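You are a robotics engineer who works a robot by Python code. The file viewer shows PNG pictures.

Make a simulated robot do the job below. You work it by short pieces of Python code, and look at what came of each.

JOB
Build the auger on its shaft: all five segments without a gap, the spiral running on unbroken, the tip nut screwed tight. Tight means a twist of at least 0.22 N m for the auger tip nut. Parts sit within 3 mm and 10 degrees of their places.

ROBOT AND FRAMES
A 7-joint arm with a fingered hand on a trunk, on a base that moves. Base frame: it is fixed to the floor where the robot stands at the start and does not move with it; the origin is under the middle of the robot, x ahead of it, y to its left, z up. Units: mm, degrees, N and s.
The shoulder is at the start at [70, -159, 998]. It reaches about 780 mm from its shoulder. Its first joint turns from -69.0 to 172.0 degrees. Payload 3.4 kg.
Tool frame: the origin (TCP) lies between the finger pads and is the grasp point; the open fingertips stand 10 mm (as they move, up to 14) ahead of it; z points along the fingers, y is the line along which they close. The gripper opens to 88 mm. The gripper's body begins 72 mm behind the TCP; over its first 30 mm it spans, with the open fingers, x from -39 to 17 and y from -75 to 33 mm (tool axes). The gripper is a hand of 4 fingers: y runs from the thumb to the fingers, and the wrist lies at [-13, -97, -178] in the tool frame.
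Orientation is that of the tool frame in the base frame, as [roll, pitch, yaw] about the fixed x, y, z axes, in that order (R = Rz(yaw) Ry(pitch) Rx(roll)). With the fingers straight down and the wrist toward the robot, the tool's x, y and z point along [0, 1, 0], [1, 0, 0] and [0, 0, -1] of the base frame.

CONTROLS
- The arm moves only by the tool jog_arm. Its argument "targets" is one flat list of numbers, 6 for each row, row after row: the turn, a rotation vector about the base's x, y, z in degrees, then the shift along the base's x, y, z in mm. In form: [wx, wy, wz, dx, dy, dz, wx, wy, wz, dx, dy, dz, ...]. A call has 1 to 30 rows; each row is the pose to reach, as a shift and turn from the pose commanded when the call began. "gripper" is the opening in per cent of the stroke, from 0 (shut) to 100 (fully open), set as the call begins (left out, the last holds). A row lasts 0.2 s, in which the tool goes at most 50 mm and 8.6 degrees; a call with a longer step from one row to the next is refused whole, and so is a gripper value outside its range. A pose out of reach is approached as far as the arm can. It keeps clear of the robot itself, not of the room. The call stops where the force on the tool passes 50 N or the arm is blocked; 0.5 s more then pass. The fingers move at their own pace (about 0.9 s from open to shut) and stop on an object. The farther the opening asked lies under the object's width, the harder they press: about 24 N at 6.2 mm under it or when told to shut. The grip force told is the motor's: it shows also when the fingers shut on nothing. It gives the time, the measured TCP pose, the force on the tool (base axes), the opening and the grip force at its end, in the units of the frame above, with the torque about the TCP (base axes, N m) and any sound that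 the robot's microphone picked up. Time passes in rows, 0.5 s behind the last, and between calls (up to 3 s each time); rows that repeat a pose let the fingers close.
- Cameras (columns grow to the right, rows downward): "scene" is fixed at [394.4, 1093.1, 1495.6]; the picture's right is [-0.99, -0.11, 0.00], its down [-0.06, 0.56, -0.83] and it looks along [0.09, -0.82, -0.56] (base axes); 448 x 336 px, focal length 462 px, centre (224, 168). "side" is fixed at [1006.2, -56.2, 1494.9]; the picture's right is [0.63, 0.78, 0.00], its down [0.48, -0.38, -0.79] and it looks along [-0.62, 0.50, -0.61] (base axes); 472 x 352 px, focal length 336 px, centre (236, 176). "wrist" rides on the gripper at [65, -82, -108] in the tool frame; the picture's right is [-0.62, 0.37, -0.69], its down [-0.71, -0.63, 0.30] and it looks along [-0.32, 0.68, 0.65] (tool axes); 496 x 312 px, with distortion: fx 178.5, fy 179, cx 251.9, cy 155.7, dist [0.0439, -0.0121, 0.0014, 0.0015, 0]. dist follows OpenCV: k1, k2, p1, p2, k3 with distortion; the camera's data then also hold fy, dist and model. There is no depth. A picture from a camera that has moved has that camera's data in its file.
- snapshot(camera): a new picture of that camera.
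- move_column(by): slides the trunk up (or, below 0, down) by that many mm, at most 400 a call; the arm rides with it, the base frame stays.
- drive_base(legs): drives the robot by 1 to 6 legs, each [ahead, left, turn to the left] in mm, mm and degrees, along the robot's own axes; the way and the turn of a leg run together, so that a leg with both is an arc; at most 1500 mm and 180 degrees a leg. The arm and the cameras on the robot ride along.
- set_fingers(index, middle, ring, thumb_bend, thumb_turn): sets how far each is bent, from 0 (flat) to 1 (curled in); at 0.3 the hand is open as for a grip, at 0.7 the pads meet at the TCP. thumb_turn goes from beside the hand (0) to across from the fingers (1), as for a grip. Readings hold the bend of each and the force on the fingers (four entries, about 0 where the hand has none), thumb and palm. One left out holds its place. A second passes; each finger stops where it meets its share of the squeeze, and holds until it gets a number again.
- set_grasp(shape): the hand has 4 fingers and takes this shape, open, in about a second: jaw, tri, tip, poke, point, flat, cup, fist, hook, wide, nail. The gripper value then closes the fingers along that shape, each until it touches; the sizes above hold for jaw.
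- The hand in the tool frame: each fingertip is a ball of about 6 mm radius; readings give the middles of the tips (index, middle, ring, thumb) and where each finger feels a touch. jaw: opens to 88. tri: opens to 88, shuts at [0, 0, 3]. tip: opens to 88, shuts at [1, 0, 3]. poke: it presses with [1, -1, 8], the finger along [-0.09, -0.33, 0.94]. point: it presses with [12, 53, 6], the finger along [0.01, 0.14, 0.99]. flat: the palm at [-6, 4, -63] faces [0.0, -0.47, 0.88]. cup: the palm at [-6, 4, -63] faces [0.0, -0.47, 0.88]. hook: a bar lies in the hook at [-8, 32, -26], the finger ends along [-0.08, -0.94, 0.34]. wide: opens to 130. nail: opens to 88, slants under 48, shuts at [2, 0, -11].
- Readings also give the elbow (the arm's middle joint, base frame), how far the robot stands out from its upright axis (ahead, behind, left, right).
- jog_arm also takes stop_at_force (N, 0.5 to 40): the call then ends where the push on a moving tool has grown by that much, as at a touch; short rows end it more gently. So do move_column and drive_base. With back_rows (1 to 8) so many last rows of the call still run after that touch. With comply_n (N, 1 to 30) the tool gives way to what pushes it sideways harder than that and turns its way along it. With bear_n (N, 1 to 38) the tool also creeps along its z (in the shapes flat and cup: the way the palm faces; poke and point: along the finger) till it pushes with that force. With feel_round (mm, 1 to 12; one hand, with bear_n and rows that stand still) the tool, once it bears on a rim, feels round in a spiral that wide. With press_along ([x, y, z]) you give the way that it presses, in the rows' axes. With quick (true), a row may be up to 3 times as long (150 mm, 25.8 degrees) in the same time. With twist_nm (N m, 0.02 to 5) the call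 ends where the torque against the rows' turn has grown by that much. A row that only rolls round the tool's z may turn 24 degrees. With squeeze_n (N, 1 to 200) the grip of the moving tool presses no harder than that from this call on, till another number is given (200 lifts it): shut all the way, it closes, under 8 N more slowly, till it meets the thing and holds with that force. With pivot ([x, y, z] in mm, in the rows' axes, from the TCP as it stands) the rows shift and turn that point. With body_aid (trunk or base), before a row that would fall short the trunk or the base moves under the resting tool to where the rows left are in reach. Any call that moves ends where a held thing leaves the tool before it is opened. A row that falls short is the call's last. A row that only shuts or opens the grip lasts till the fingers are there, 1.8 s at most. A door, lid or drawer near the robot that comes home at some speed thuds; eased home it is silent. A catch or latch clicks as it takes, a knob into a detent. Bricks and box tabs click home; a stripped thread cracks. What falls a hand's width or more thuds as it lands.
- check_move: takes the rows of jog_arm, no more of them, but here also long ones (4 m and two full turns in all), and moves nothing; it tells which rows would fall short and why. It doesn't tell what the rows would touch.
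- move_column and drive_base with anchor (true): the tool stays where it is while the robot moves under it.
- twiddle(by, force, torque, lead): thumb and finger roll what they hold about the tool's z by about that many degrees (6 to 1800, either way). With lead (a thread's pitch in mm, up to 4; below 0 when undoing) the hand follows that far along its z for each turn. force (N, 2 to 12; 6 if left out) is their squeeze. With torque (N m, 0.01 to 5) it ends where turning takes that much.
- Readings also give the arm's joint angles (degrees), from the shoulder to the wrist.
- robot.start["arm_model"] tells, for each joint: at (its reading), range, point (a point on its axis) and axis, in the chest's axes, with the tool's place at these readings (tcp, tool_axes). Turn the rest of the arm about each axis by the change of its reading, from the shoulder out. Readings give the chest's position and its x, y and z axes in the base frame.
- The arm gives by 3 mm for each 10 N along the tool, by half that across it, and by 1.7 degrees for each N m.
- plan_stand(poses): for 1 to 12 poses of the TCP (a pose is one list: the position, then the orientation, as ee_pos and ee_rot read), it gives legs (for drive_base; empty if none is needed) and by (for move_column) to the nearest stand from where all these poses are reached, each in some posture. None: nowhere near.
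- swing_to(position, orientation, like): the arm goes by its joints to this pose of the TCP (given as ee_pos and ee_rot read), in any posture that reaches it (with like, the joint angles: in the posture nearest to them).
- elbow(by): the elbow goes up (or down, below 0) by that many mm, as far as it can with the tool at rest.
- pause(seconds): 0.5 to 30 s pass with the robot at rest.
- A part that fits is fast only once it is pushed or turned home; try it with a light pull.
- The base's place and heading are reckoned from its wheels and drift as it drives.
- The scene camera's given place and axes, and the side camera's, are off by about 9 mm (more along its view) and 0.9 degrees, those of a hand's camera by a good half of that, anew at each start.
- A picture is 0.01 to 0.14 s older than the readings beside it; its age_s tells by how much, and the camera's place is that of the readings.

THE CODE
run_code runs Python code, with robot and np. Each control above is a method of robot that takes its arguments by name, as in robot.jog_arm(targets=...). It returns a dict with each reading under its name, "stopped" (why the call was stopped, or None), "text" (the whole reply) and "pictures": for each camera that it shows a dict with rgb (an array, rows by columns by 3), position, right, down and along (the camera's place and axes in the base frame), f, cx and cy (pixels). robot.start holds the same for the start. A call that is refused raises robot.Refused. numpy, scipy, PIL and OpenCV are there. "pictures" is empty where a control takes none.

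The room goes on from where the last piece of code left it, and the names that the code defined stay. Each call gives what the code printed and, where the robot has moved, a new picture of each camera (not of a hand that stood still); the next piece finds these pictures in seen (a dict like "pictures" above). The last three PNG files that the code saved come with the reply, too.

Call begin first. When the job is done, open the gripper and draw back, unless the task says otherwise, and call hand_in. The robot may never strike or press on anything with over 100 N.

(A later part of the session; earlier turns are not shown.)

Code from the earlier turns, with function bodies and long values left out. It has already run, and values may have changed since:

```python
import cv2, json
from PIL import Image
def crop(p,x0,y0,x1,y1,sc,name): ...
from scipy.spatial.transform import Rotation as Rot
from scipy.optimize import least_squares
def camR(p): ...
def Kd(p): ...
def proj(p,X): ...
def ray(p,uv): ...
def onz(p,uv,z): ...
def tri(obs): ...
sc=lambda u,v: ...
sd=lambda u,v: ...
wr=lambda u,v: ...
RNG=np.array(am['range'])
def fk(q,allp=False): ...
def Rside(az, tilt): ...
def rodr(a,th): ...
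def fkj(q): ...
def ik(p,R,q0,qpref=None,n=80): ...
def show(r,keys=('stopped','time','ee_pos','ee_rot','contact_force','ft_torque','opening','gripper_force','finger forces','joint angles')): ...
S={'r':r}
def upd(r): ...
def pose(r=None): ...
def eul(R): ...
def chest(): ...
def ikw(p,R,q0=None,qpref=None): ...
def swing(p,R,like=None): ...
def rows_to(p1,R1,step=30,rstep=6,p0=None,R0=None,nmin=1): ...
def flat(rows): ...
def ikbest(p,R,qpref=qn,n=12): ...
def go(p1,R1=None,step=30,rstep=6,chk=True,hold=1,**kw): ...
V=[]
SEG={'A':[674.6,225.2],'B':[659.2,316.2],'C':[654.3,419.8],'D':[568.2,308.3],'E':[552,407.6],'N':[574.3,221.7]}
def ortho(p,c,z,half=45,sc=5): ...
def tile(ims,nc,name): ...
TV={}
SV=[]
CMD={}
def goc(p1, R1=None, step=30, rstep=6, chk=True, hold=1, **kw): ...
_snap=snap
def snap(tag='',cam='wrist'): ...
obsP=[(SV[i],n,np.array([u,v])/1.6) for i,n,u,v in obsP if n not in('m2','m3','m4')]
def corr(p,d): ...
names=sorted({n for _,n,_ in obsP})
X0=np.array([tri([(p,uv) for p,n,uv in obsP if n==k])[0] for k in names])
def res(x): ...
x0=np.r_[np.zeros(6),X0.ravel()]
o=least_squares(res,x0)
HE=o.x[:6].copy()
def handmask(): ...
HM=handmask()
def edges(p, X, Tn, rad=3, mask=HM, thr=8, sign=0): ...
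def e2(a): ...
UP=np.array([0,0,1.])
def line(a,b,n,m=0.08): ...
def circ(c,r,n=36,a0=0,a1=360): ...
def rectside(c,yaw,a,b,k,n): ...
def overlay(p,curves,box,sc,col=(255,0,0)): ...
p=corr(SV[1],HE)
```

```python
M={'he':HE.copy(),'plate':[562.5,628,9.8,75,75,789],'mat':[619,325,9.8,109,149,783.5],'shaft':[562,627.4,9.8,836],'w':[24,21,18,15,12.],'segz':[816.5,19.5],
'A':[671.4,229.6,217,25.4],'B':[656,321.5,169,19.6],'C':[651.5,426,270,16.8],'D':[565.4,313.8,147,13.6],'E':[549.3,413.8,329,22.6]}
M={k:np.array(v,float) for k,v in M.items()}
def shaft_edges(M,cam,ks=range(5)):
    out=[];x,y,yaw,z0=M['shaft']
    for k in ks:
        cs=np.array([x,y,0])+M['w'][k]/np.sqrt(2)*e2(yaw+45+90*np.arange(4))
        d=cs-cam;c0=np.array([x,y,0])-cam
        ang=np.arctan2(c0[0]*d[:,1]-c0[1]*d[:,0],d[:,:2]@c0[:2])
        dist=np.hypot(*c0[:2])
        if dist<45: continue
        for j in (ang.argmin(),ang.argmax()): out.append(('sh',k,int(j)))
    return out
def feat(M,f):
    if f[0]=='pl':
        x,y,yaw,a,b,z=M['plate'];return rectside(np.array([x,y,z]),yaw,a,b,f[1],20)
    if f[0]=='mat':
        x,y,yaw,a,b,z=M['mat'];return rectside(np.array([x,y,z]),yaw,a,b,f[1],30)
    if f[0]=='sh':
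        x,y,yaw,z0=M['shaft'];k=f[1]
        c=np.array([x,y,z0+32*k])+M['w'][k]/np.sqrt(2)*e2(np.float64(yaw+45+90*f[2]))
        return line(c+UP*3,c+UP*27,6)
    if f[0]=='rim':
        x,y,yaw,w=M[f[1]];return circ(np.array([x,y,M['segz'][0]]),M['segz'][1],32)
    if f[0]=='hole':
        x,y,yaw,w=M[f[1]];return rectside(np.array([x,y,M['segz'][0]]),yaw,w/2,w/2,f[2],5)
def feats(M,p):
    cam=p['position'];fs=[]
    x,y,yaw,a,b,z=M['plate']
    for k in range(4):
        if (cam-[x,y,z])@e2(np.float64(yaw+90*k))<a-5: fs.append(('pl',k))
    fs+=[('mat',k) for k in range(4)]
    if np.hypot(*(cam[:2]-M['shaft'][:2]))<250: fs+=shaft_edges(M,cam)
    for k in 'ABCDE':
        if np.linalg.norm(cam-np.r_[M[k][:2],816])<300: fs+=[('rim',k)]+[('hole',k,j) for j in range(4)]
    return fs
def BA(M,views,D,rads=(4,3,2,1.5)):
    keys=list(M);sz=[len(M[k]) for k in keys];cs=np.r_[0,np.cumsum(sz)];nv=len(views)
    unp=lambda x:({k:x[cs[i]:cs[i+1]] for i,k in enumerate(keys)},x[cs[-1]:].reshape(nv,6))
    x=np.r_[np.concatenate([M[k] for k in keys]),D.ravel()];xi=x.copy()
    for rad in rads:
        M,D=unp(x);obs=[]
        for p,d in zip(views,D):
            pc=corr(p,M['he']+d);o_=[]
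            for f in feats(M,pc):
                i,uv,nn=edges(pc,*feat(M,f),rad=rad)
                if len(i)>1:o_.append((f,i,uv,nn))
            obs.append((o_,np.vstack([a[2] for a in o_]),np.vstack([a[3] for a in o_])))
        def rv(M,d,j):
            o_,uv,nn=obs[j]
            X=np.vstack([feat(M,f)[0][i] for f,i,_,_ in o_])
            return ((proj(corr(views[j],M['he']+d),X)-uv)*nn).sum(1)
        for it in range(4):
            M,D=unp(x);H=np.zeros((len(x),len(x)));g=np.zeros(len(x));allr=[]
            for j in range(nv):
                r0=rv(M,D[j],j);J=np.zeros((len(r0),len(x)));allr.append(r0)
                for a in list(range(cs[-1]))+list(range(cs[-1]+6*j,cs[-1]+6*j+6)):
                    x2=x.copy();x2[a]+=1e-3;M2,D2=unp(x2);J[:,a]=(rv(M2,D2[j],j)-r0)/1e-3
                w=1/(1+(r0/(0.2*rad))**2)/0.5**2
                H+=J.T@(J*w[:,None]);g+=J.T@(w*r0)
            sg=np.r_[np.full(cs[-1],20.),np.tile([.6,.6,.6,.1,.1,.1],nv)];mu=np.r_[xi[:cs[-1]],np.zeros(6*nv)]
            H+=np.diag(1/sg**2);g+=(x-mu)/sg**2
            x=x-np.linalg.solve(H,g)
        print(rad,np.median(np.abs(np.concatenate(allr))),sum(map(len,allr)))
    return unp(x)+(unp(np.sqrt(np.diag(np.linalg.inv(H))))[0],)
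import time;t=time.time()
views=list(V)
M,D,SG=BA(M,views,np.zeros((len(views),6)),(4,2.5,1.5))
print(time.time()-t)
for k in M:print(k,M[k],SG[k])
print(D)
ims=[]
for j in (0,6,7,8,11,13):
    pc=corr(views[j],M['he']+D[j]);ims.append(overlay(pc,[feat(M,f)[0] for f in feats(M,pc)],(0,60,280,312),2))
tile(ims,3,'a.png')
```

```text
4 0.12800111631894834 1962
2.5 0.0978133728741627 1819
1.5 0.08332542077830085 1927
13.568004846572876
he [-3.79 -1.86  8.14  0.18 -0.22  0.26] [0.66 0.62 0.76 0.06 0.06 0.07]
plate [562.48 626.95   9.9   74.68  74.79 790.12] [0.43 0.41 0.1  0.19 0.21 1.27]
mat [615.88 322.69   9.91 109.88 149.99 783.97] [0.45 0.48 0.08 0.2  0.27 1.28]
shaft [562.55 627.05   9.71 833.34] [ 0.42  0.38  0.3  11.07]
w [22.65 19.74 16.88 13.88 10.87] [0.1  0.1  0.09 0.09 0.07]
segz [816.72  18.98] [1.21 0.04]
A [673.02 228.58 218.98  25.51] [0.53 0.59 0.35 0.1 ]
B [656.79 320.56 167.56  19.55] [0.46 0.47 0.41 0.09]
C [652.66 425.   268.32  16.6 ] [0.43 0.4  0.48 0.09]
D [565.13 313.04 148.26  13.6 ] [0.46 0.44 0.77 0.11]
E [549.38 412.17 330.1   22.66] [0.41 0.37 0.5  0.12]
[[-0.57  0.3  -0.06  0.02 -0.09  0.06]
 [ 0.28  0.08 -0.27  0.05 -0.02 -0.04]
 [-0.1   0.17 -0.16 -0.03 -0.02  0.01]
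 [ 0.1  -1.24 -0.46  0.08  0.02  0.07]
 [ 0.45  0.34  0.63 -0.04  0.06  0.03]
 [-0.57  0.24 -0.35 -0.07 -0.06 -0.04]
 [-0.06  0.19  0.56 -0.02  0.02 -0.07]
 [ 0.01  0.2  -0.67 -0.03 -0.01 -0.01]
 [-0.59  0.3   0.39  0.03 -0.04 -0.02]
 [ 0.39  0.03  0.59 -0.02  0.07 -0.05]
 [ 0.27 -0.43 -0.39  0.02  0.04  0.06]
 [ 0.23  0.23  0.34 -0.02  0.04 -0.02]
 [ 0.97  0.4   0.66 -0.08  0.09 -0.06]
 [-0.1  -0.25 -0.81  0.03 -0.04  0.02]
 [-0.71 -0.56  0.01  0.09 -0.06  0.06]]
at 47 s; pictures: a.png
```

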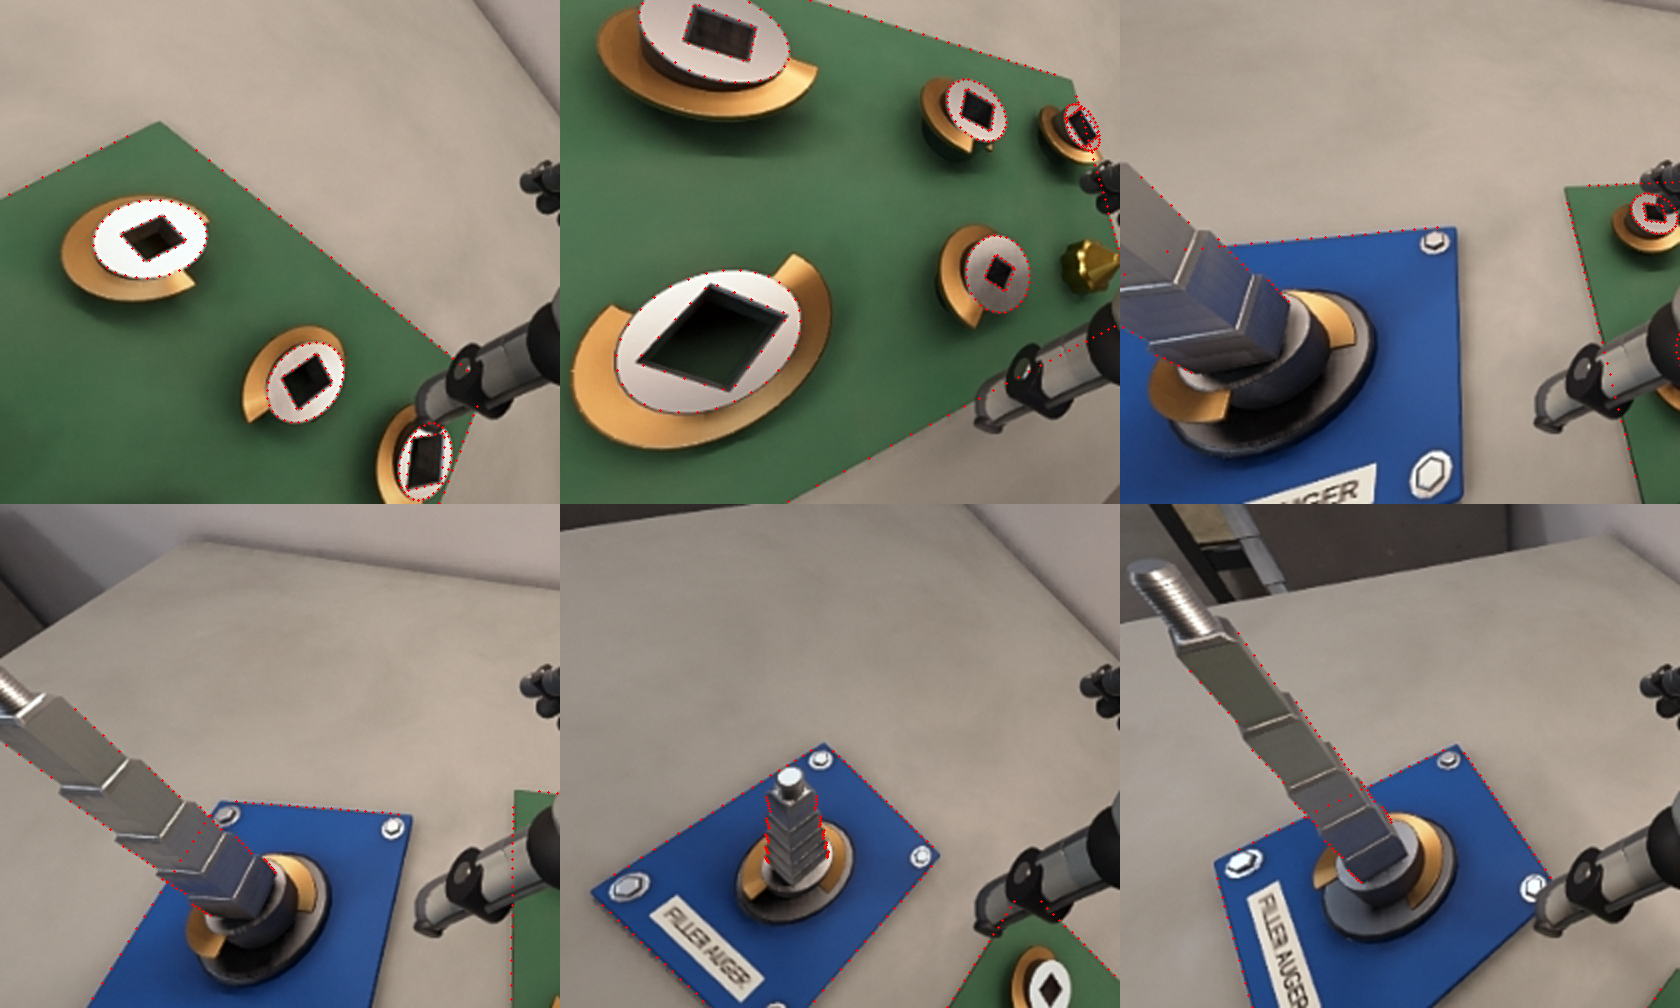

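```python
HE=M['he'].copy()
goc([660,430,950],Rside(60,55));show(S['r'])
def grip(g,n=5,**kw):
    r=upd(robot.jog_arm(targets=[0.]*(6*n),gripper=float(g),**kw))
    if r['stopped']:print('STOPPED',r['stopped'])
    return r
ims=[]
def tipsov(p,r):
    pc=corr(p,HE);e,R=p['ee']
    return overlay(pc,[e+np.array(r['fingertips'])@R.T],(170,90,420,300),2.2)
for sh in ('tri','tip'):
    r=upd(robot.set_grasp(shape=sh))
    for g in (100,65,43):
        r=grip(g);print(sh,g,r['opening'],r['fingertips'],r['bend'])
        ims.append(tipsov(snap(sh),r))
tile(ims,3,'a.png')
```

```text
{'stopped': None, 'time': 49.5, 'ee_pos': [660.4, 428.8, 949.9], 'ee_rot': [-179.7, -34.9, 59.6], 'contact_force': [-0.3, -0.5, -0.4], 'ft_torque': [-0.01, 0.01, -0.03], 'opening': 87.8, 'gripper_force': 0.1, 'finger forces': [0.0, 0.0, 0.1, 0.0, 0.1, 0.1], 'joint angles': [54.8, 55.4, 122.0, 113.6, 33.1, 70.3, -73.1]}
tri 100 86.1 [[7.8, 49.4, 3.2], [-6.9, 49.7, 2.6], [-21.6, -6.2, -46.0], [-0.5, -50.0, 1.6]] [0.31, 0.3, 0.95, 0.3, 0.97]
tri 65 57.6 [[6.8, 34.3, 2.8], [-6.8, 34.9, 3.4], [-21.6, -6.2, -46.0], [-0.3, -35.1, 2.4]] [0.44, 0.44, 0.95, 0.44, 0.99]
tri 43 38.0 [[6.6, 24.7, 2.6], [-6.3, 25.2, 3.3], [-21.6, -6.2, -46.0], [0.1, -25.3, 2.4]] [0.53, 0.53, 0.95, 0.54, 1.0]
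tip 100 84.0 [[0.3, 46.1, 3.1], [-7.2, -3.5, -39.4], [-21.6, -6.2, -46.0], [0.0, -49.6, 1.1]] [0.32, 0.93, 0.95, 0.33, 0.97]
tip 65 58.4 [[-0.4, 34.1, 2.7], [-7.2, -3.5, -39.4], [-21.5, -6.4, -47.4], [0.4, -35.8, 3.2]] [0.44, 0.93, 0.95, 0.42, 1.0]
tip 43 37.7 [[-1.3, 23.8, 2.9], [-7.2, -3.5, -39.4], [-21.3, -5.6, -46.5], [-0.3, -25.3, 1.5]] [0.53, 0.93, 0.95, 0.54, 1.0]
at 61 s; pictures: scene, wrist, side, a.png
```

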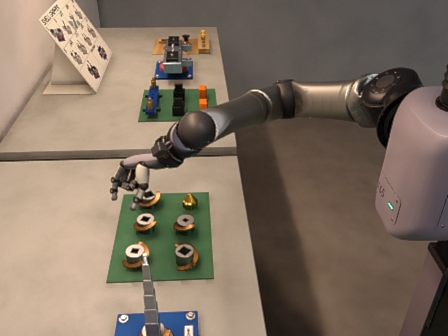

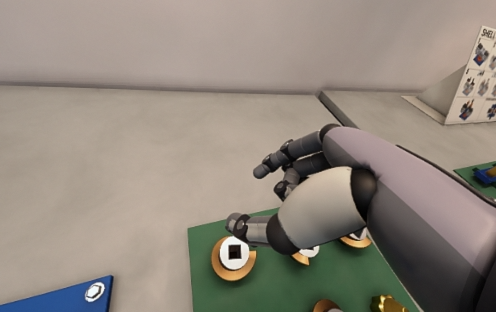

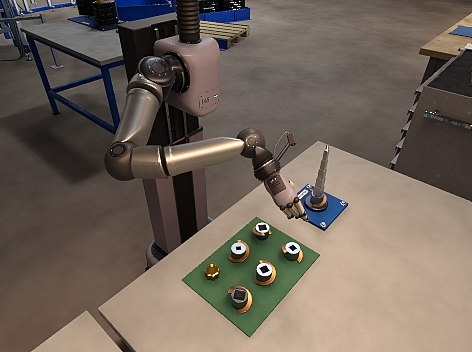

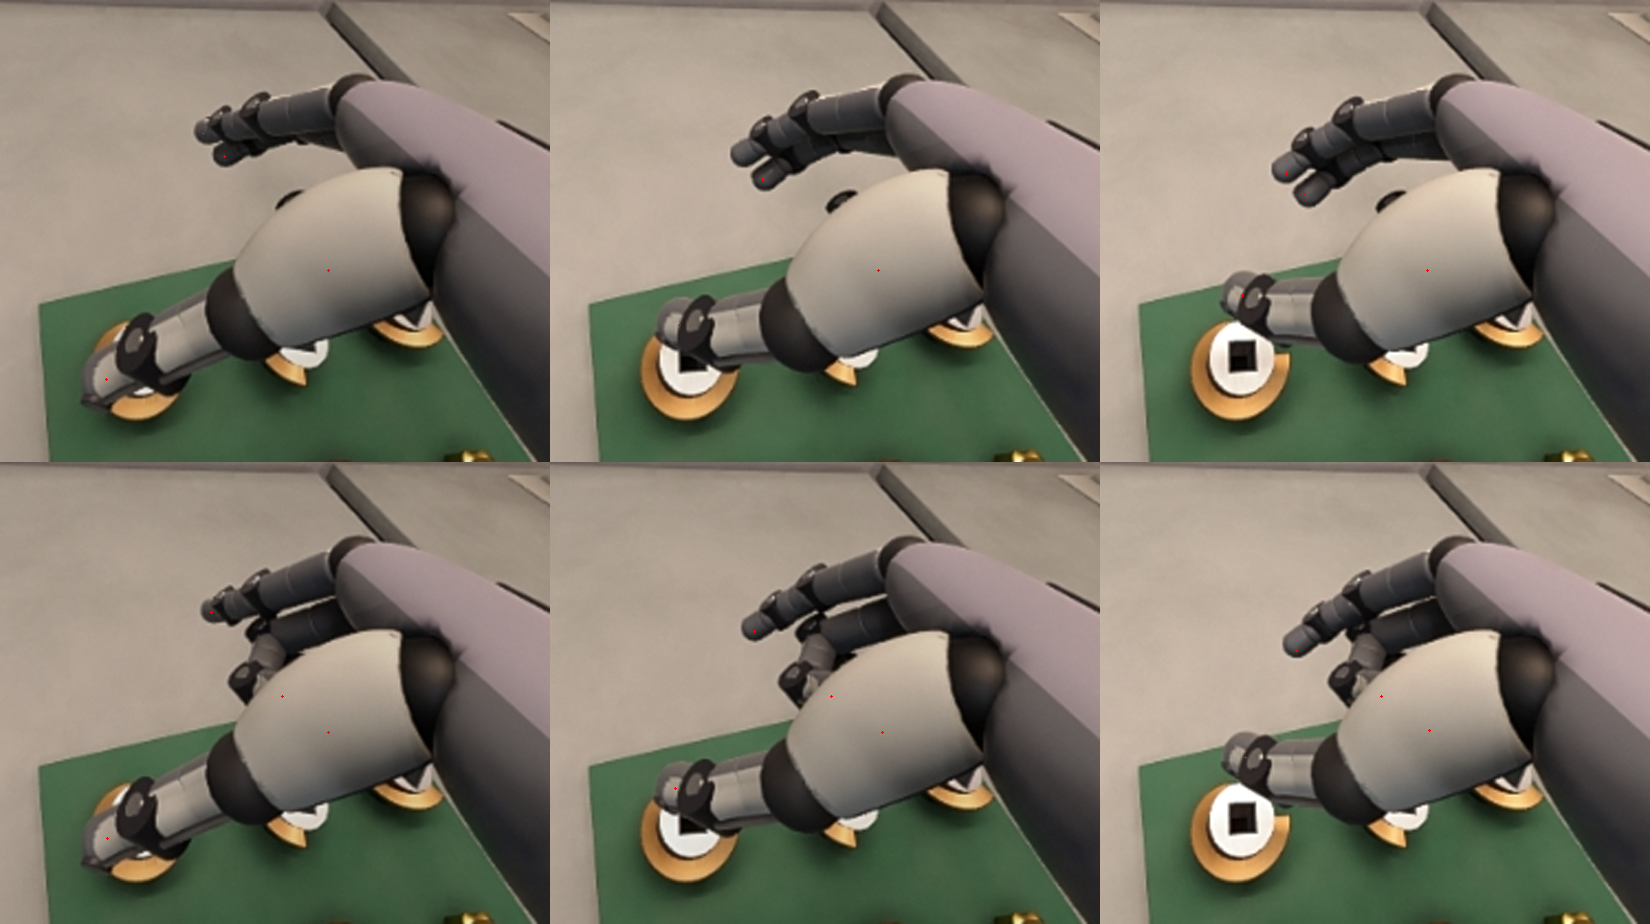

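```python
SH=M['shaft'][:2].copy();U=e2(np.float64(9.9));W=e2(np.float64(99.9))
def ikany(p,R,off=np.zeros(3),n=8,seed=0):
    rs=np.random.RandomState(seed);sol=[]
    c,Rc=chest();c=np.r_[c[:2],1147]+off
    for i in range(n):
        q0=np.array([90,30,60,85,0,40,0.])+rs.randn(7)*[25,20,30,20,70,50,100]
        q0=np.clip(q0,RNG[:,0]+5,RNG[:,1]-5)
        q,e,ps=ik(Rc.T@(np.array(p)-c),Rc.T@R,q0,RNG.mean(1),n=50)
        if e<1: sol.append((np.minimum(q-RNG[:,0],RNG[:,1]-q).min(),q,ps@Rc.T+c))
    return max(sol,key=lambda a:a[0]) if sol else None
t=time.time()
for nm,az,tl,zs in [('E2',-55,55,(895,1045)),('B2',-145,60,(925,1045)),('B2',-145,90,(955,1045)),('C2',125,60,(955,1045)),('E1',150,55,(895,1045))]:
    for dv in (0,200,400):
        out=[]
        for z in zs:
            a=ikany(np.r_[SH,z],Rside(az,tl),W*dv+UP*60,n=6)
            out.append(None if a is None else (round(a[0]),np.round(a[1]).astype(int).tolist()))
        print(nm,tl,dv,out)
print(time.time()-t)
```

```text
E2 55 0 [None, None]
E2 55 200 [(11, [97, -12, 17, 52, -46, -91, -154]), (12, [118, -4, 30, 66, -50, -103, -155])]
E2 55 400 [(17, [91, 30, 49, 65, 85, 98, 22]), (5, [113, 35, 47, 77, 91, 110, 17])]
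B2 60 0 [None, None]
B2 60 200 [None, None]
B2 60 400 [None, None]
B2 90 0 [(38, [85, 15, 83, 62, 126, 70, 102]), (34, [110, 11, 57, 65, -21, -67, -85])]
B2 90 200 [(45, [105, 34, 48, 70, -25, -70, -107]), (37, [115, 36, 50, 72, -24, -78, -100])]
B2 90 400 [(21, [99, 38, 33, 37, -15, -94, -135]), (14, [111, 40, 34, 41, -18, -101, -128])]
C2 60 0 [(42, [114, 19, 38, 98, -14, -1, -9]), (42, [100, 37, 75, 101, 91, 34, -130])]
C2 60 200 [(47, [115, 53, 36, 97, -19, -22, -30]), (38, [132, 53, 31, 101, -24, -30, -18])]
C2 60 400 [(61, [109, 63, 37, 66, -11, -54, -53]), (44, [126, 66, 34, 71, -20, -61, -40])]
E1 55 0 [(43, [90, 20, 54, 69, -11, -34, -42]), (47, [111, 24, 53, 81, -12, -40, -27])]
E1 55 200 [(62, [93, 40, 46, 66, -6, -53, -60]), (55, [115, 46, 45, 78, -13, -60, -43])]
E1 55 400 [None, (19, [104, 45, 33, 33, 1, -96, -65])]
4.033531904220581
at 61 s; pictures: none, as the robot has not moved
```

```python
def flight(c,T,r,za,zb,n=40,a0=0,a1=270):
    al=np.linspace(a0,a1,n);a=T-270+al
    X=np.r_[c[:2],0]+r*e2(a)+np.outer(c[2]+za+(zb-za)*al/270,UP)
    Tn=e2(a+90)*r*np.radians(270)+UP*(zb-za);return X,Tn/np.linalg.norm(Tn,axis=1)[:,None]
x=np.array([28,-30,0.])
for rad in (4,2.5,1.5):
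    ob=[]
    for p,d in zip(views[:7],D[:7]):
        pc=corr(p,HE+d)
        for k in 'ABCDE':
            c=np.r_[M[k][:2],M['segz'][0]]
            if np.linalg.norm(pc['position']-c)>230:continue
            X,Tn=flight(c,M[k][2],*x)
            i,uv,nn=edges(pc,X,Tn,rad)
            # not hidden by the core top
            Z=pc['position']+(X[i]-pc['position'])*((c[2]-pc['position'][2])/(X[i,2]-pc['position'][2]))[:,None]
            g=np.linalg.norm(Z-c,axis=1)>21.5
            if g.sum():ob.append((pc,c,M[k][2],i[g],uv[g],nn[g]))
    o=least_squares(lambda x:np.concatenate([((proj(pc,flight(c,T,*x)[0][i])-uv)*nn).sum(1) for pc,c,T,i,uv,nn in ob]),x,loss='cauchy',f_scale=.3);x=o.x;print(x,np.median(abs(o.fun)))
ims=[]
for j in (6,5,4,2):
    pc=corr(views[j],HE+D[j]);ims.append(overlay(pc,[flight(np.r_[M[k][:2],M['segz'][0]],M[k][2],*x)[0] for k in 'ABCDE'],(0,30,280,312),2.5))
tile(ims,2,'a.png')
r=upd(robot.set_grasp(shape='tri'));r=grip(43)
goc([760,300,1230],Rside(40,35));show(S['r'])
p=snap('hand','side');uv=proj(p,pose()[0])[0].astype(int);print(uv)
crop(p,max(uv[0]-110,0),max(uv[1]-110,0),uv[0]+50,uv[1]+50,6,'b.png')
```

```text
[ 28.49 -30.3    1.05] 0.15870875724718966
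[ 28.49 -30.28   1.05] 0.1679096371369315
[ 28.49 -30.28   1.04] 0.15601692823570218
{'stopped': None, 'time': 66.6, 'ee_pos': [756.9, 303.2, 1230.4], 'ee_rot': [-179.6, -54.9, 40.0], 'contact_force': [0.9, -0.1, -0.2], 'ft_torque': [-0.04, -0.01, -0.03], 'opening': 38.0, 'gripper_force': 0.1, 'finger forces': [0.0, 0.0, 0.1, 0.0, 0.0, 0.0], 'joint angles': [92.9, 56.7, 120.5, 87.6, 50.8, 73.0, -75.9]}
[319 143]
at 67 s; pictures: scene, wrist, side, a.png, b.png
```

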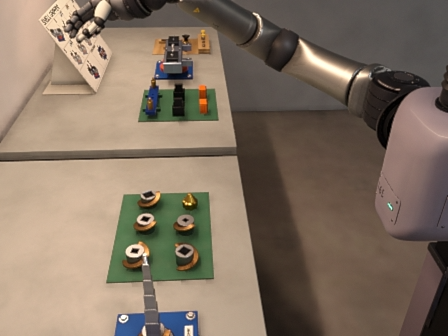

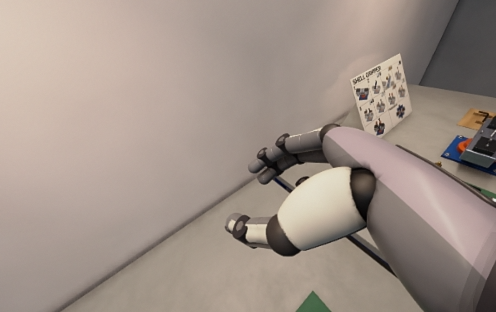

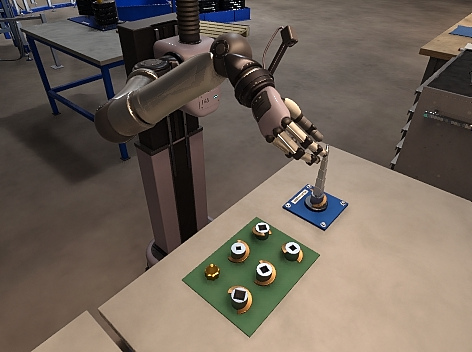

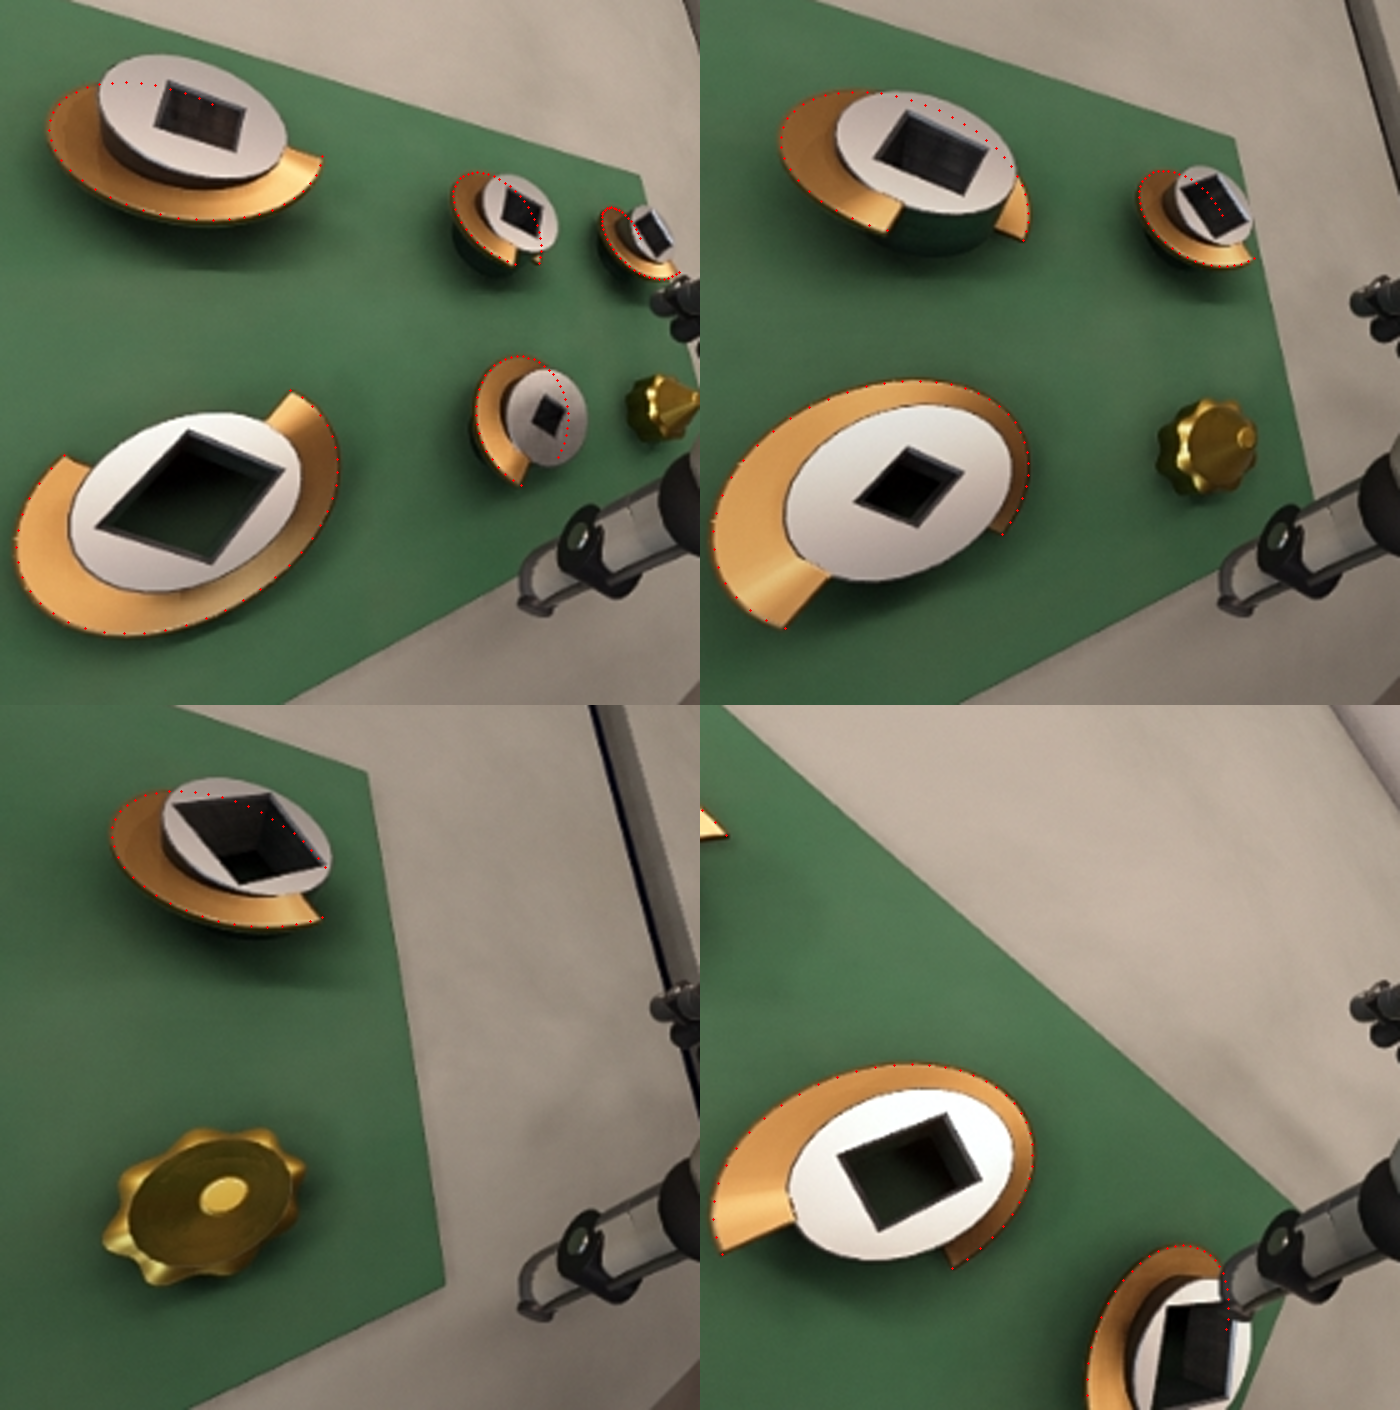

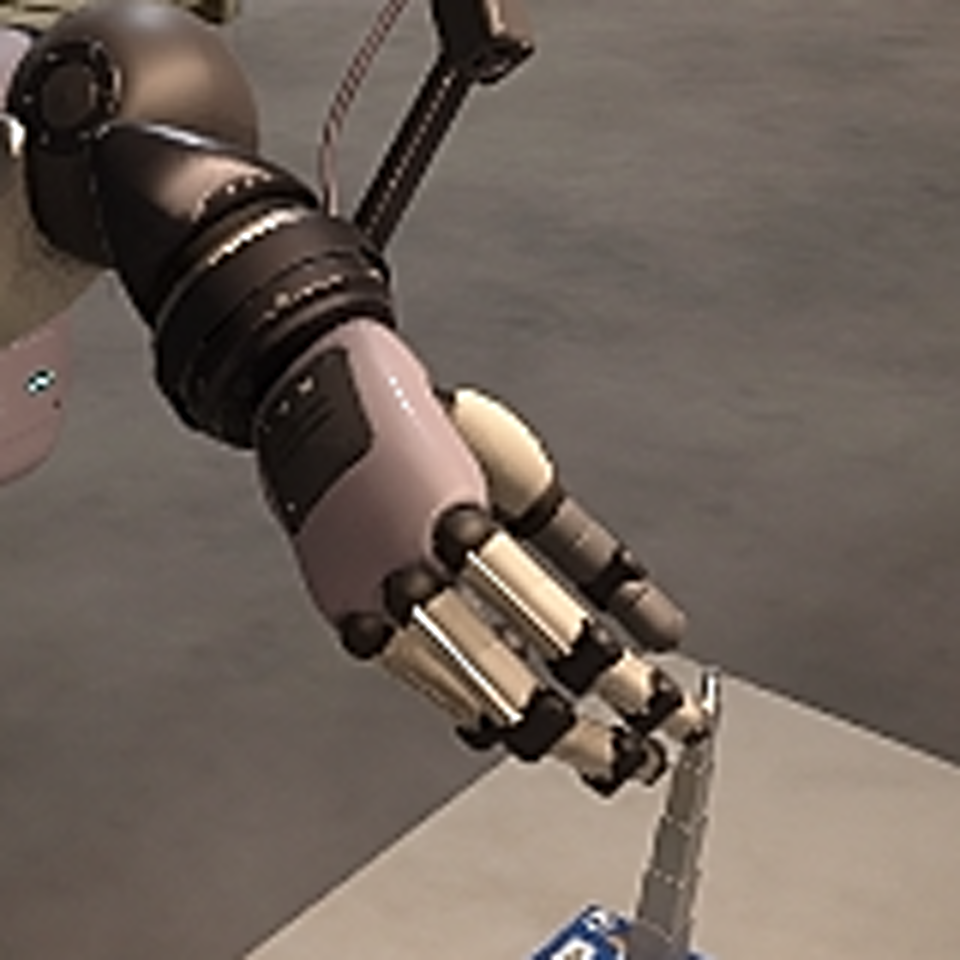

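```python
FL=x.copy()
for nm,k,az,tl in [('A2','A',154,55),('A2','A',154,90),('A2','A',154,105),('A1','A',-6,90),('A1','A',-70,90),('A1','A',-110,90),('A2','A',40,55),('E1','E',110,60),('B1','B',-52,60),('B1','B',-52,90),('B2','B',102,90),('C2','C',203,65),('C2','C',203,90),('C1','C',48,90),('C1','C',-32,90),('C2','C',123,65),('D2','D',83,75)]:
    out=[]
    for off in (UP*0,UP*60,UP*60-W*200):
        a=ikany(np.r_[M[k][:2],810],Rside(az,tl),off,n=6)
        out.append(None if a is None else (round(a[0]),np.round(a[1]).astype(int).tolist()))
    print(nm,az,tl,out)
```

```text
A2 154 55 [None, None, None]
A2 154 90 [(52, [93, 52, 44, 54, -13, -48, -92]), (38, [79, 45, 46, 40, -3, -50, -100]), (62, [88, 39, 48, 74, -31, -19, -64])]
A2 154 105 [(71, [97, 61, 46, 73, -29, -27, -90]), (62, [80, 57, 57, 64, -22, -26, -100]), (53, [99, 30, 27, 86, -42, 6, -48])]
A1 -6 90 [(33, [91, 34, 51, 58, 83, 82, -46]), (38, [80, 28, 54, 46, 81, 77, -48]), (25, [77, 7, 62, 43, 81, 90, -33])]
A1 -70 90 [None, None, None]
A1 -110 90 [None, None, None]
A2 40 55 [(47, [109, 56, 22, 97, 12, 38, -5]), (56, [94, 52, 29, 88, 4, 37, 4]), (48, [89, 28, 38, 96, 22, 62, 5])]
E1 110 60 [(35, [106, 59, 32, 109, -17, 4, -33]), (44, [83, 59, 50, 100, -26, 3, -32]), (43, [90, 20, 39, 100, -7, 28, -20])]
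B1 -52 60 [(14, [80, 14, 60, 42, 83, 101, 12]), None, None]
B1 -52 90 [None, None, None]
B2 102 90 [(49, [118, 28, 6, 95, 1, 12, -32]), (52, [105, 29, 11, 87, -5, 15, -28]), (21, [104, -2, 15, 88, 34, 25, -38])]
C2 203 65 [None, None, None]
C2 203 90 [(37, [88, 22, 42, 39, -11, -70, -114]), None, None]
C1 48 90 [(45, [98, 22, 46, 85, 66, 68, -54]), (41, [90, 18, 44, 76, 63, 63, -51]), (11, [75, -12, 61, 42, 63, 77, -60])]
C1 -32 90 [None, None, None]
C2 123 65 [(67, [93, 44, 47, 76, -16, -22, -39]), (63, [81, 40, 54, 65, -12, -22, -49]), (36, [85, 13, 45, 66, -19, -4, -19])]
D2 83 75 [(26, [120, 63, 18, 118, 17, 32, -56]), (35, [105, 55, 20, 109, -1, 32, -34]), (33, [99, 17, 30, 111, 21, 53, -21])]
at 67 s; pictures: none, as the robot has not moved
```

```python
def swingc(p,R,like):
    r=swing(p,R,like)
    if r['stopped']: print('STOPPED',r['stopped']);CMD['p'],CMD['R']=pose()
    else: CMD['p'],CMD['R']=np.array(p,float),R
    return r
goc([720,280,1050],Rside(70,60));show(S['r'])
p=np.array([700,260,960.]);R=Rside(130,90)
a=ikw(p,R,[100,50,30,80,-15,-20,-60.],[100,50,35,80,-15,-20,-60.]);print(a)
if a[1]<1:
    r=swingc(p,R,a[0]);print(r['text'])
```

```text
{'stopped': None, 'time': 68.7, 'ee_pos': [719.4, 279.8, 1047.8], 'ee_rot': [-179.9, -29.8, 69.7], 'contact_force': [-0.3, -0.3, -0.2], 'ft_torque': [-0.01, 0.04, 0.02], 'opening': 38.0, 'gripper_force': 0.1, 'finger forces': [0.1, 0.0, 0.1, 0.1, 0.1, 0.0], 'joint angles': [80.2, 68.4, 112.9, 90.2, 72.4, 59.6, -117.3]}
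(array([130.48,  48.34,  19.96,  75.45, -22.36, -35.17, -48.64]), np.float64(3.0977867277348547e-13), array([[ 156.23,  394.8 , 1141.32],
       [ 167.15,  329.  , 1141.21],
       [ 219.34,  274.08, 1177.32],
       [ 362.62,  156.  , 1245.76],
       [ 457.38,  152.22, 1222.01],
       [ 633.81,  188.  , 1137.75],
       [ 659.19,  209.27, 1093.86]]))
time: 71.8
ee_pos: [699.7, 259.6, 959.1]
ee_rot: [179.8, -0.4, 130.2]
contact_force: [-0.2, 0.3, 0.1]
ft_torque: [-0.03, -0.01, 0.03]
opening: 38.2
gripper_force: 0.0
shape: tri
bend: [0.53, 0.53, 0.95, 0.51, 1.0]
finger forces: [0.0, 0.0, 0.0, 0.0, 0.0, 0.1]
fingertips: [[7.3, 25.2, 3.2], [-6.9, 24.8, 2.8], [-21.3, -5.6, -46.5], [-0.9, -26.0, 1.5]]
joint angles: [130.8, 47.8, 19.1, 75.4, -20.4, -35.3, -49.9]
elbow: [361.0, 160.0, 1247.9]
trunk travel left (down, up): [-765.0, 75.0]
robot x, y, heading: [68.8, 472.7, 9.5]
stands out: [639.0, 256.0, 257.0, 442.0]
chest position: [72.3, 474.3, 1141.6]
chest axes: [[0.9865, 0.1636, -0.0007], [-0.1636, 0.9865, 0.0016], [0.001, -0.0015, 1.0]]
stops so far: 1
at 72 s; pictures: scene, wrist, side
```

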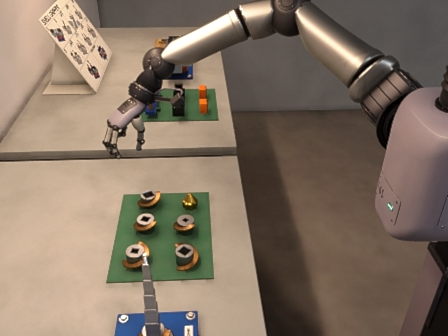

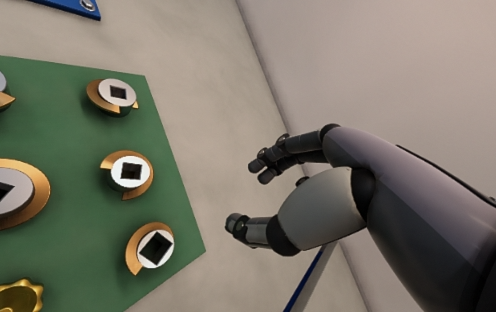

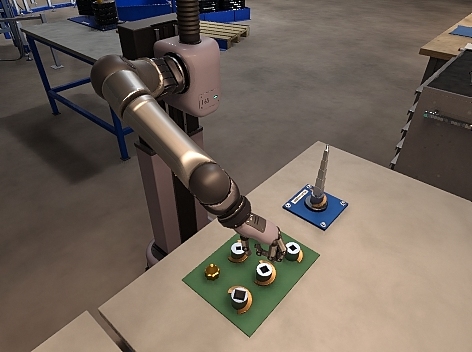

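```python
Wv=[p for p in V if 'dist' in p]
ct=np.mean([p['ee'][1].T@(p['position']-p['ee'][0]) for p in Wv],0)
cR=Rot.from_matrix([p['ee'][1].T@camR(p).T for p in Wv]).mean().as_matrix().T
TC=corr(dict(Wv[0],position=ct,right=cR[0],down=cR[1],along=cR[2]),HE);print(ct,TC['position'],camR(TC))
def toolcam(p): return dict(TC,rgb=p['rgb'])
def toolpose(pc):
    # tool pose in the world from a (corrected) camera pose
    R=camR(pc).T@camR(TC);return pc['position']-R@TC['position'],R
G=np.array([0,0,2.7]);ZT=M['segz'][0]
def dynmask(tips):
    m=np.zeros((312,496),np.uint8)
    cv2.fillPoly(m,[np.array([(318,128),(330,120),(400,138),(496,190),(496,312),(395,312),(360,232),(300,252),(283,258),(266,245),(264,220),(280,198),(298,176),(320,166)])],1)
    uv=proj(TC,np.array(tips,float)).astype(int)
    cv2.line(m,tuple(uv[3]),(282,233),1,34);cv2.circle(m,tuple((uv[3]+[12,4]).tolist()),19,1,-1)
    for j,k in ((0,(328,135)),(1,(328,158))):
        mid=tuple(((uv[j]+k)/2+[-6,-8]).astype(int).tolist())
        cv2.line(m,tuple(uv[j]),mid,1,19);cv2.line(m,mid,k,1,24)
    return m
def segcurves(w):
    # local frame: origin at the middle of the top face, x toward the flight's top end
    o=np.zeros(3)
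    return [circ(o,M['segz'][1],48)]+[rectside(o,0,w/2,w/2,j,8) for j in range(4)]+[flight(o,0,*FL,n=50),line(np.array([20,0,FL[2]]),np.array([28,0,FL[2]]),4)]
def fitseg(pc,c,R,w,mask,free=(0,1,2,3,4,5),rads=(5,3,2,1.5),sig=(5,5,5,3,3,10),verbose=False):
    cs=segcurves(w);X=np.vstack([a[0] for a in cs]);Tn=np.vstack([a[1] for a in cs]);low=X[:,2]<-0.01
    free=list(free);x=np.zeros(len(free));sig=np.array(sig,float)[free]
    def P(x):
        d=np.zeros(6);d[free]=x;return c+R@d[:3],R@Rot.from_rotvec(d[3:],degrees=True).as_matrix()
    for rad in rads:
        c1,R1=P(x);i,uv,nn=edges(pc,c1+X@R1.T,Tn@R1.T,rad,mask)
        cl=R1.T@(pc['position']-c1);g=np.ones(len(i),bool)
        for f in np.linspace(0,1,8):
            Z=X[i]+(cl-X[i])*(f*(0-X[i,2])/(cl[2]-X[i,2]))[:,None];g&=~(low[i]&(np.hypot(Z[:,0],Z[:,1])<21))
        i,uv,nn=i[g],uv[g],nn[g]
        def res(x):
            c1,R1=P(x);return np.r_[((proj(pc,c1+X[i]@R1.T)-uv)*nn).sum(1),0.3*x/sig]
        o=least_squares(res,x,loss='cauchy',f_scale=0.15*rad);x=o.x
    c1,R1=P(x);sd=np.sqrt(np.diag(np.linalg.inv(o.jac.T@o.jac)))*0.3
    info=dict(n=len(i),inl=int((abs(o.fun[:len(i)])<.5).sum()),med=round(float(np.median(abs(o.fun))),2),sd=sd)
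    return c1,R1,info,[c1+X[i]@R1.T]
Rz=lambda a:Rot.from_euler('z',a,degrees=True).as_matrix()
def yaw(R): return np.degrees(np.arctan2(R[1,0],R[0,0]))%360
def boxat(pc,X,h=45):
    u,v=proj(pc,X)[0].astype(int);u=min(max(u,h),496-h);v=min(max(v,h),312-h);return (u-h,v-h,u+h,v+h)
def locate(k,name='a.png'):
    p=snap('loc'+k);pc=corr(p,HE)
    c,R,info,cv=fitseg(pc,np.r_[M[k][:2],ZT],Rz(M[k][2]),M[k][3],dynmask(S['r']['fingertips']),free=(0,1,2,5),rads=(6,4,3,2,1.5),sig=(5,5,2,3,3,10))
    e,Re=toolpose(pc)
    print(k,'world',c,'T',round(yaw(R),1),info,'tool',e,'cmd',CMD['p'])
    if name:Image.fromarray(overlay(pc,cv,boxat(pc,c,55),7)).save(name)
    return c,yaw(R),e,Re
r=grip(66)
R=Rside(M['A'][2]-65,90)
r=goc(np.r_[M['A'][:2],ZT+25]-R@G,R,hold=2);show(r)
c,T,e,Re=locate('A')
```

```text
[  64.84  -82.21 -109.21] [  65.88  -76.86 -101.83] [[-0.62  0.37 -0.69]
 [-0.71 -0.63  0.31]
 [-0.32  0.68  0.66]]
{'stopped': None, 'time': 75.7, 'ee_pos': [673.0, 227.5, 844.3], 'ee_rot': [180.0, -0.2, 153.9], 'contact_force': [-0.4, -0.9, -0.2], 'ft_torque': [-0.01, -0.01, -0.03], 'opening': 56.0, 'gripper_force': 0.0, 'finger forces': [0.0, 0.1, 0.0, 0.0, 0.0, 0.0], 'joint angles': [102.6, 53.3, 37.4, 59.0, -13.8, -49.3, -88.0]}
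A world [672.66 227.35 817.08] T 218.1 {'n': 101, 'inl': 81, 'med': 0.16, 'sd': array([0.32, 0.08, 0.43, 0.35])} tool [672.68 226.26 843.54] cmd [673.02 228.58 844.42]
at 76 s; pictures: scene, wrist, side, a.png
```

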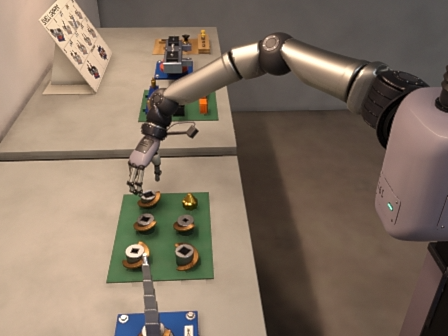

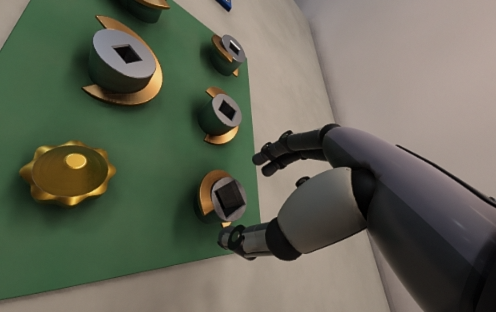

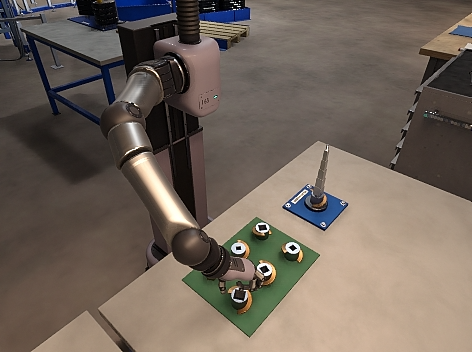

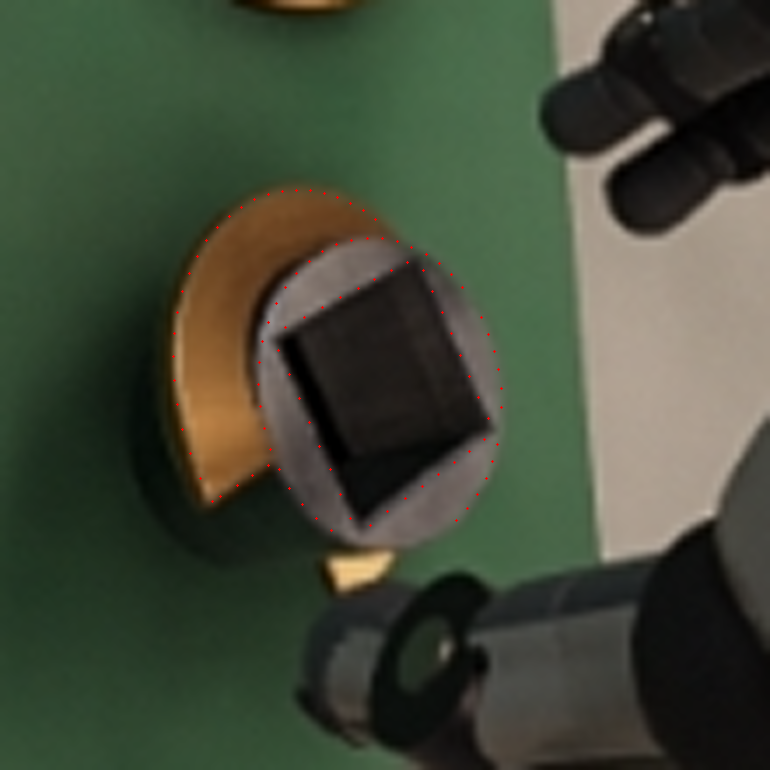

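```python
def down(p1,R1=None,f=6,step=5,hold=1):
    return goc(p1,R1,step=step,rstep=2,hold=hold,stop_at_force=f)
tgt=CMD['p']+(c-UP*5.5)-(e+Re@G)
r=down(tgt);show(r)
p=snap('pre');crop(p,190,120,320,260,6,'a.png')
if not r['stopped']:
    r=grip(0,n=8,squeeze_n=10);print(r['text'])
    p=snap('held');crop(p,190,120,320,260,6,'b.png')
```

```text
{'stopped': None, 'time': 77.4, 'ee_pos': [674.8, 230.1, 815.9], 'ee_rot': [180.0, -0.2, 153.9], 'contact_force': [1.2, 0.1, -0.1], 'ft_torque': [-0.01, 0.01, 0.01], 'opening': 56.0, 'gripper_force': 0.0, 'finger forces': [0.0, 0.0, 0.0, 0.0, 0.0, 0.1], 'joint angles': [96.2, 51.3, 39.8, 55.0, -10.9, -48.4, -91.3]}
time: 80.1
ee_pos: [674.8, 230.0, 815.9]
ee_rot: [-180.0, -0.2, 154.1]
contact_force: [0.7, 0.3, 0.0]
mean force: [0.23, 0.07, 0.2]
ft_torque: [0.01, 0.0, 0.01]
opening: 31.0
gripper_force: 9.6
shape: tri
bend: [0.58, 0.58, 1.0, 0.55, 1.0]
finger forces: [5.2, 5.0, 0.1, 0.0, 9.7, 0.0]
fingertips: [[8.3, 20.7, 2.9], [-7.4, 18.8, 3.7], [-20.3, -3.6, -53.8], [0.3, -25.2, 2.2]]
touch: [[5.9, 15.5, 3.4], [-5.9, 15.4, 3.7], -, [0.5, -22.7, 1.8]]
joint angles: [96.2, 51.3, 39.8, 54.9, -10.9, -48.5, -91.4]
elbow: [390.1, 157.3, 1138.5]
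joints allow a turn about the tool's z of: [110.0, -20.0]
trunk travel left (down, up): [-765.0, 75.0]
robot x, y, heading: [68.8, 472.7, 9.5]
stands out: [602.0, 256.0, 257.0, 488.0]
chest position: [72.5, 474.2, 1141.6]
chest axes: [[0.9865, 0.1637, -0.0008], [-0.1637, 0.9865, 0.0016], [0.0011, -0.0015, 1.0]]
stops so far: 1
at 80 s; pictures: scene, wrist, side, a.png, b.png
```

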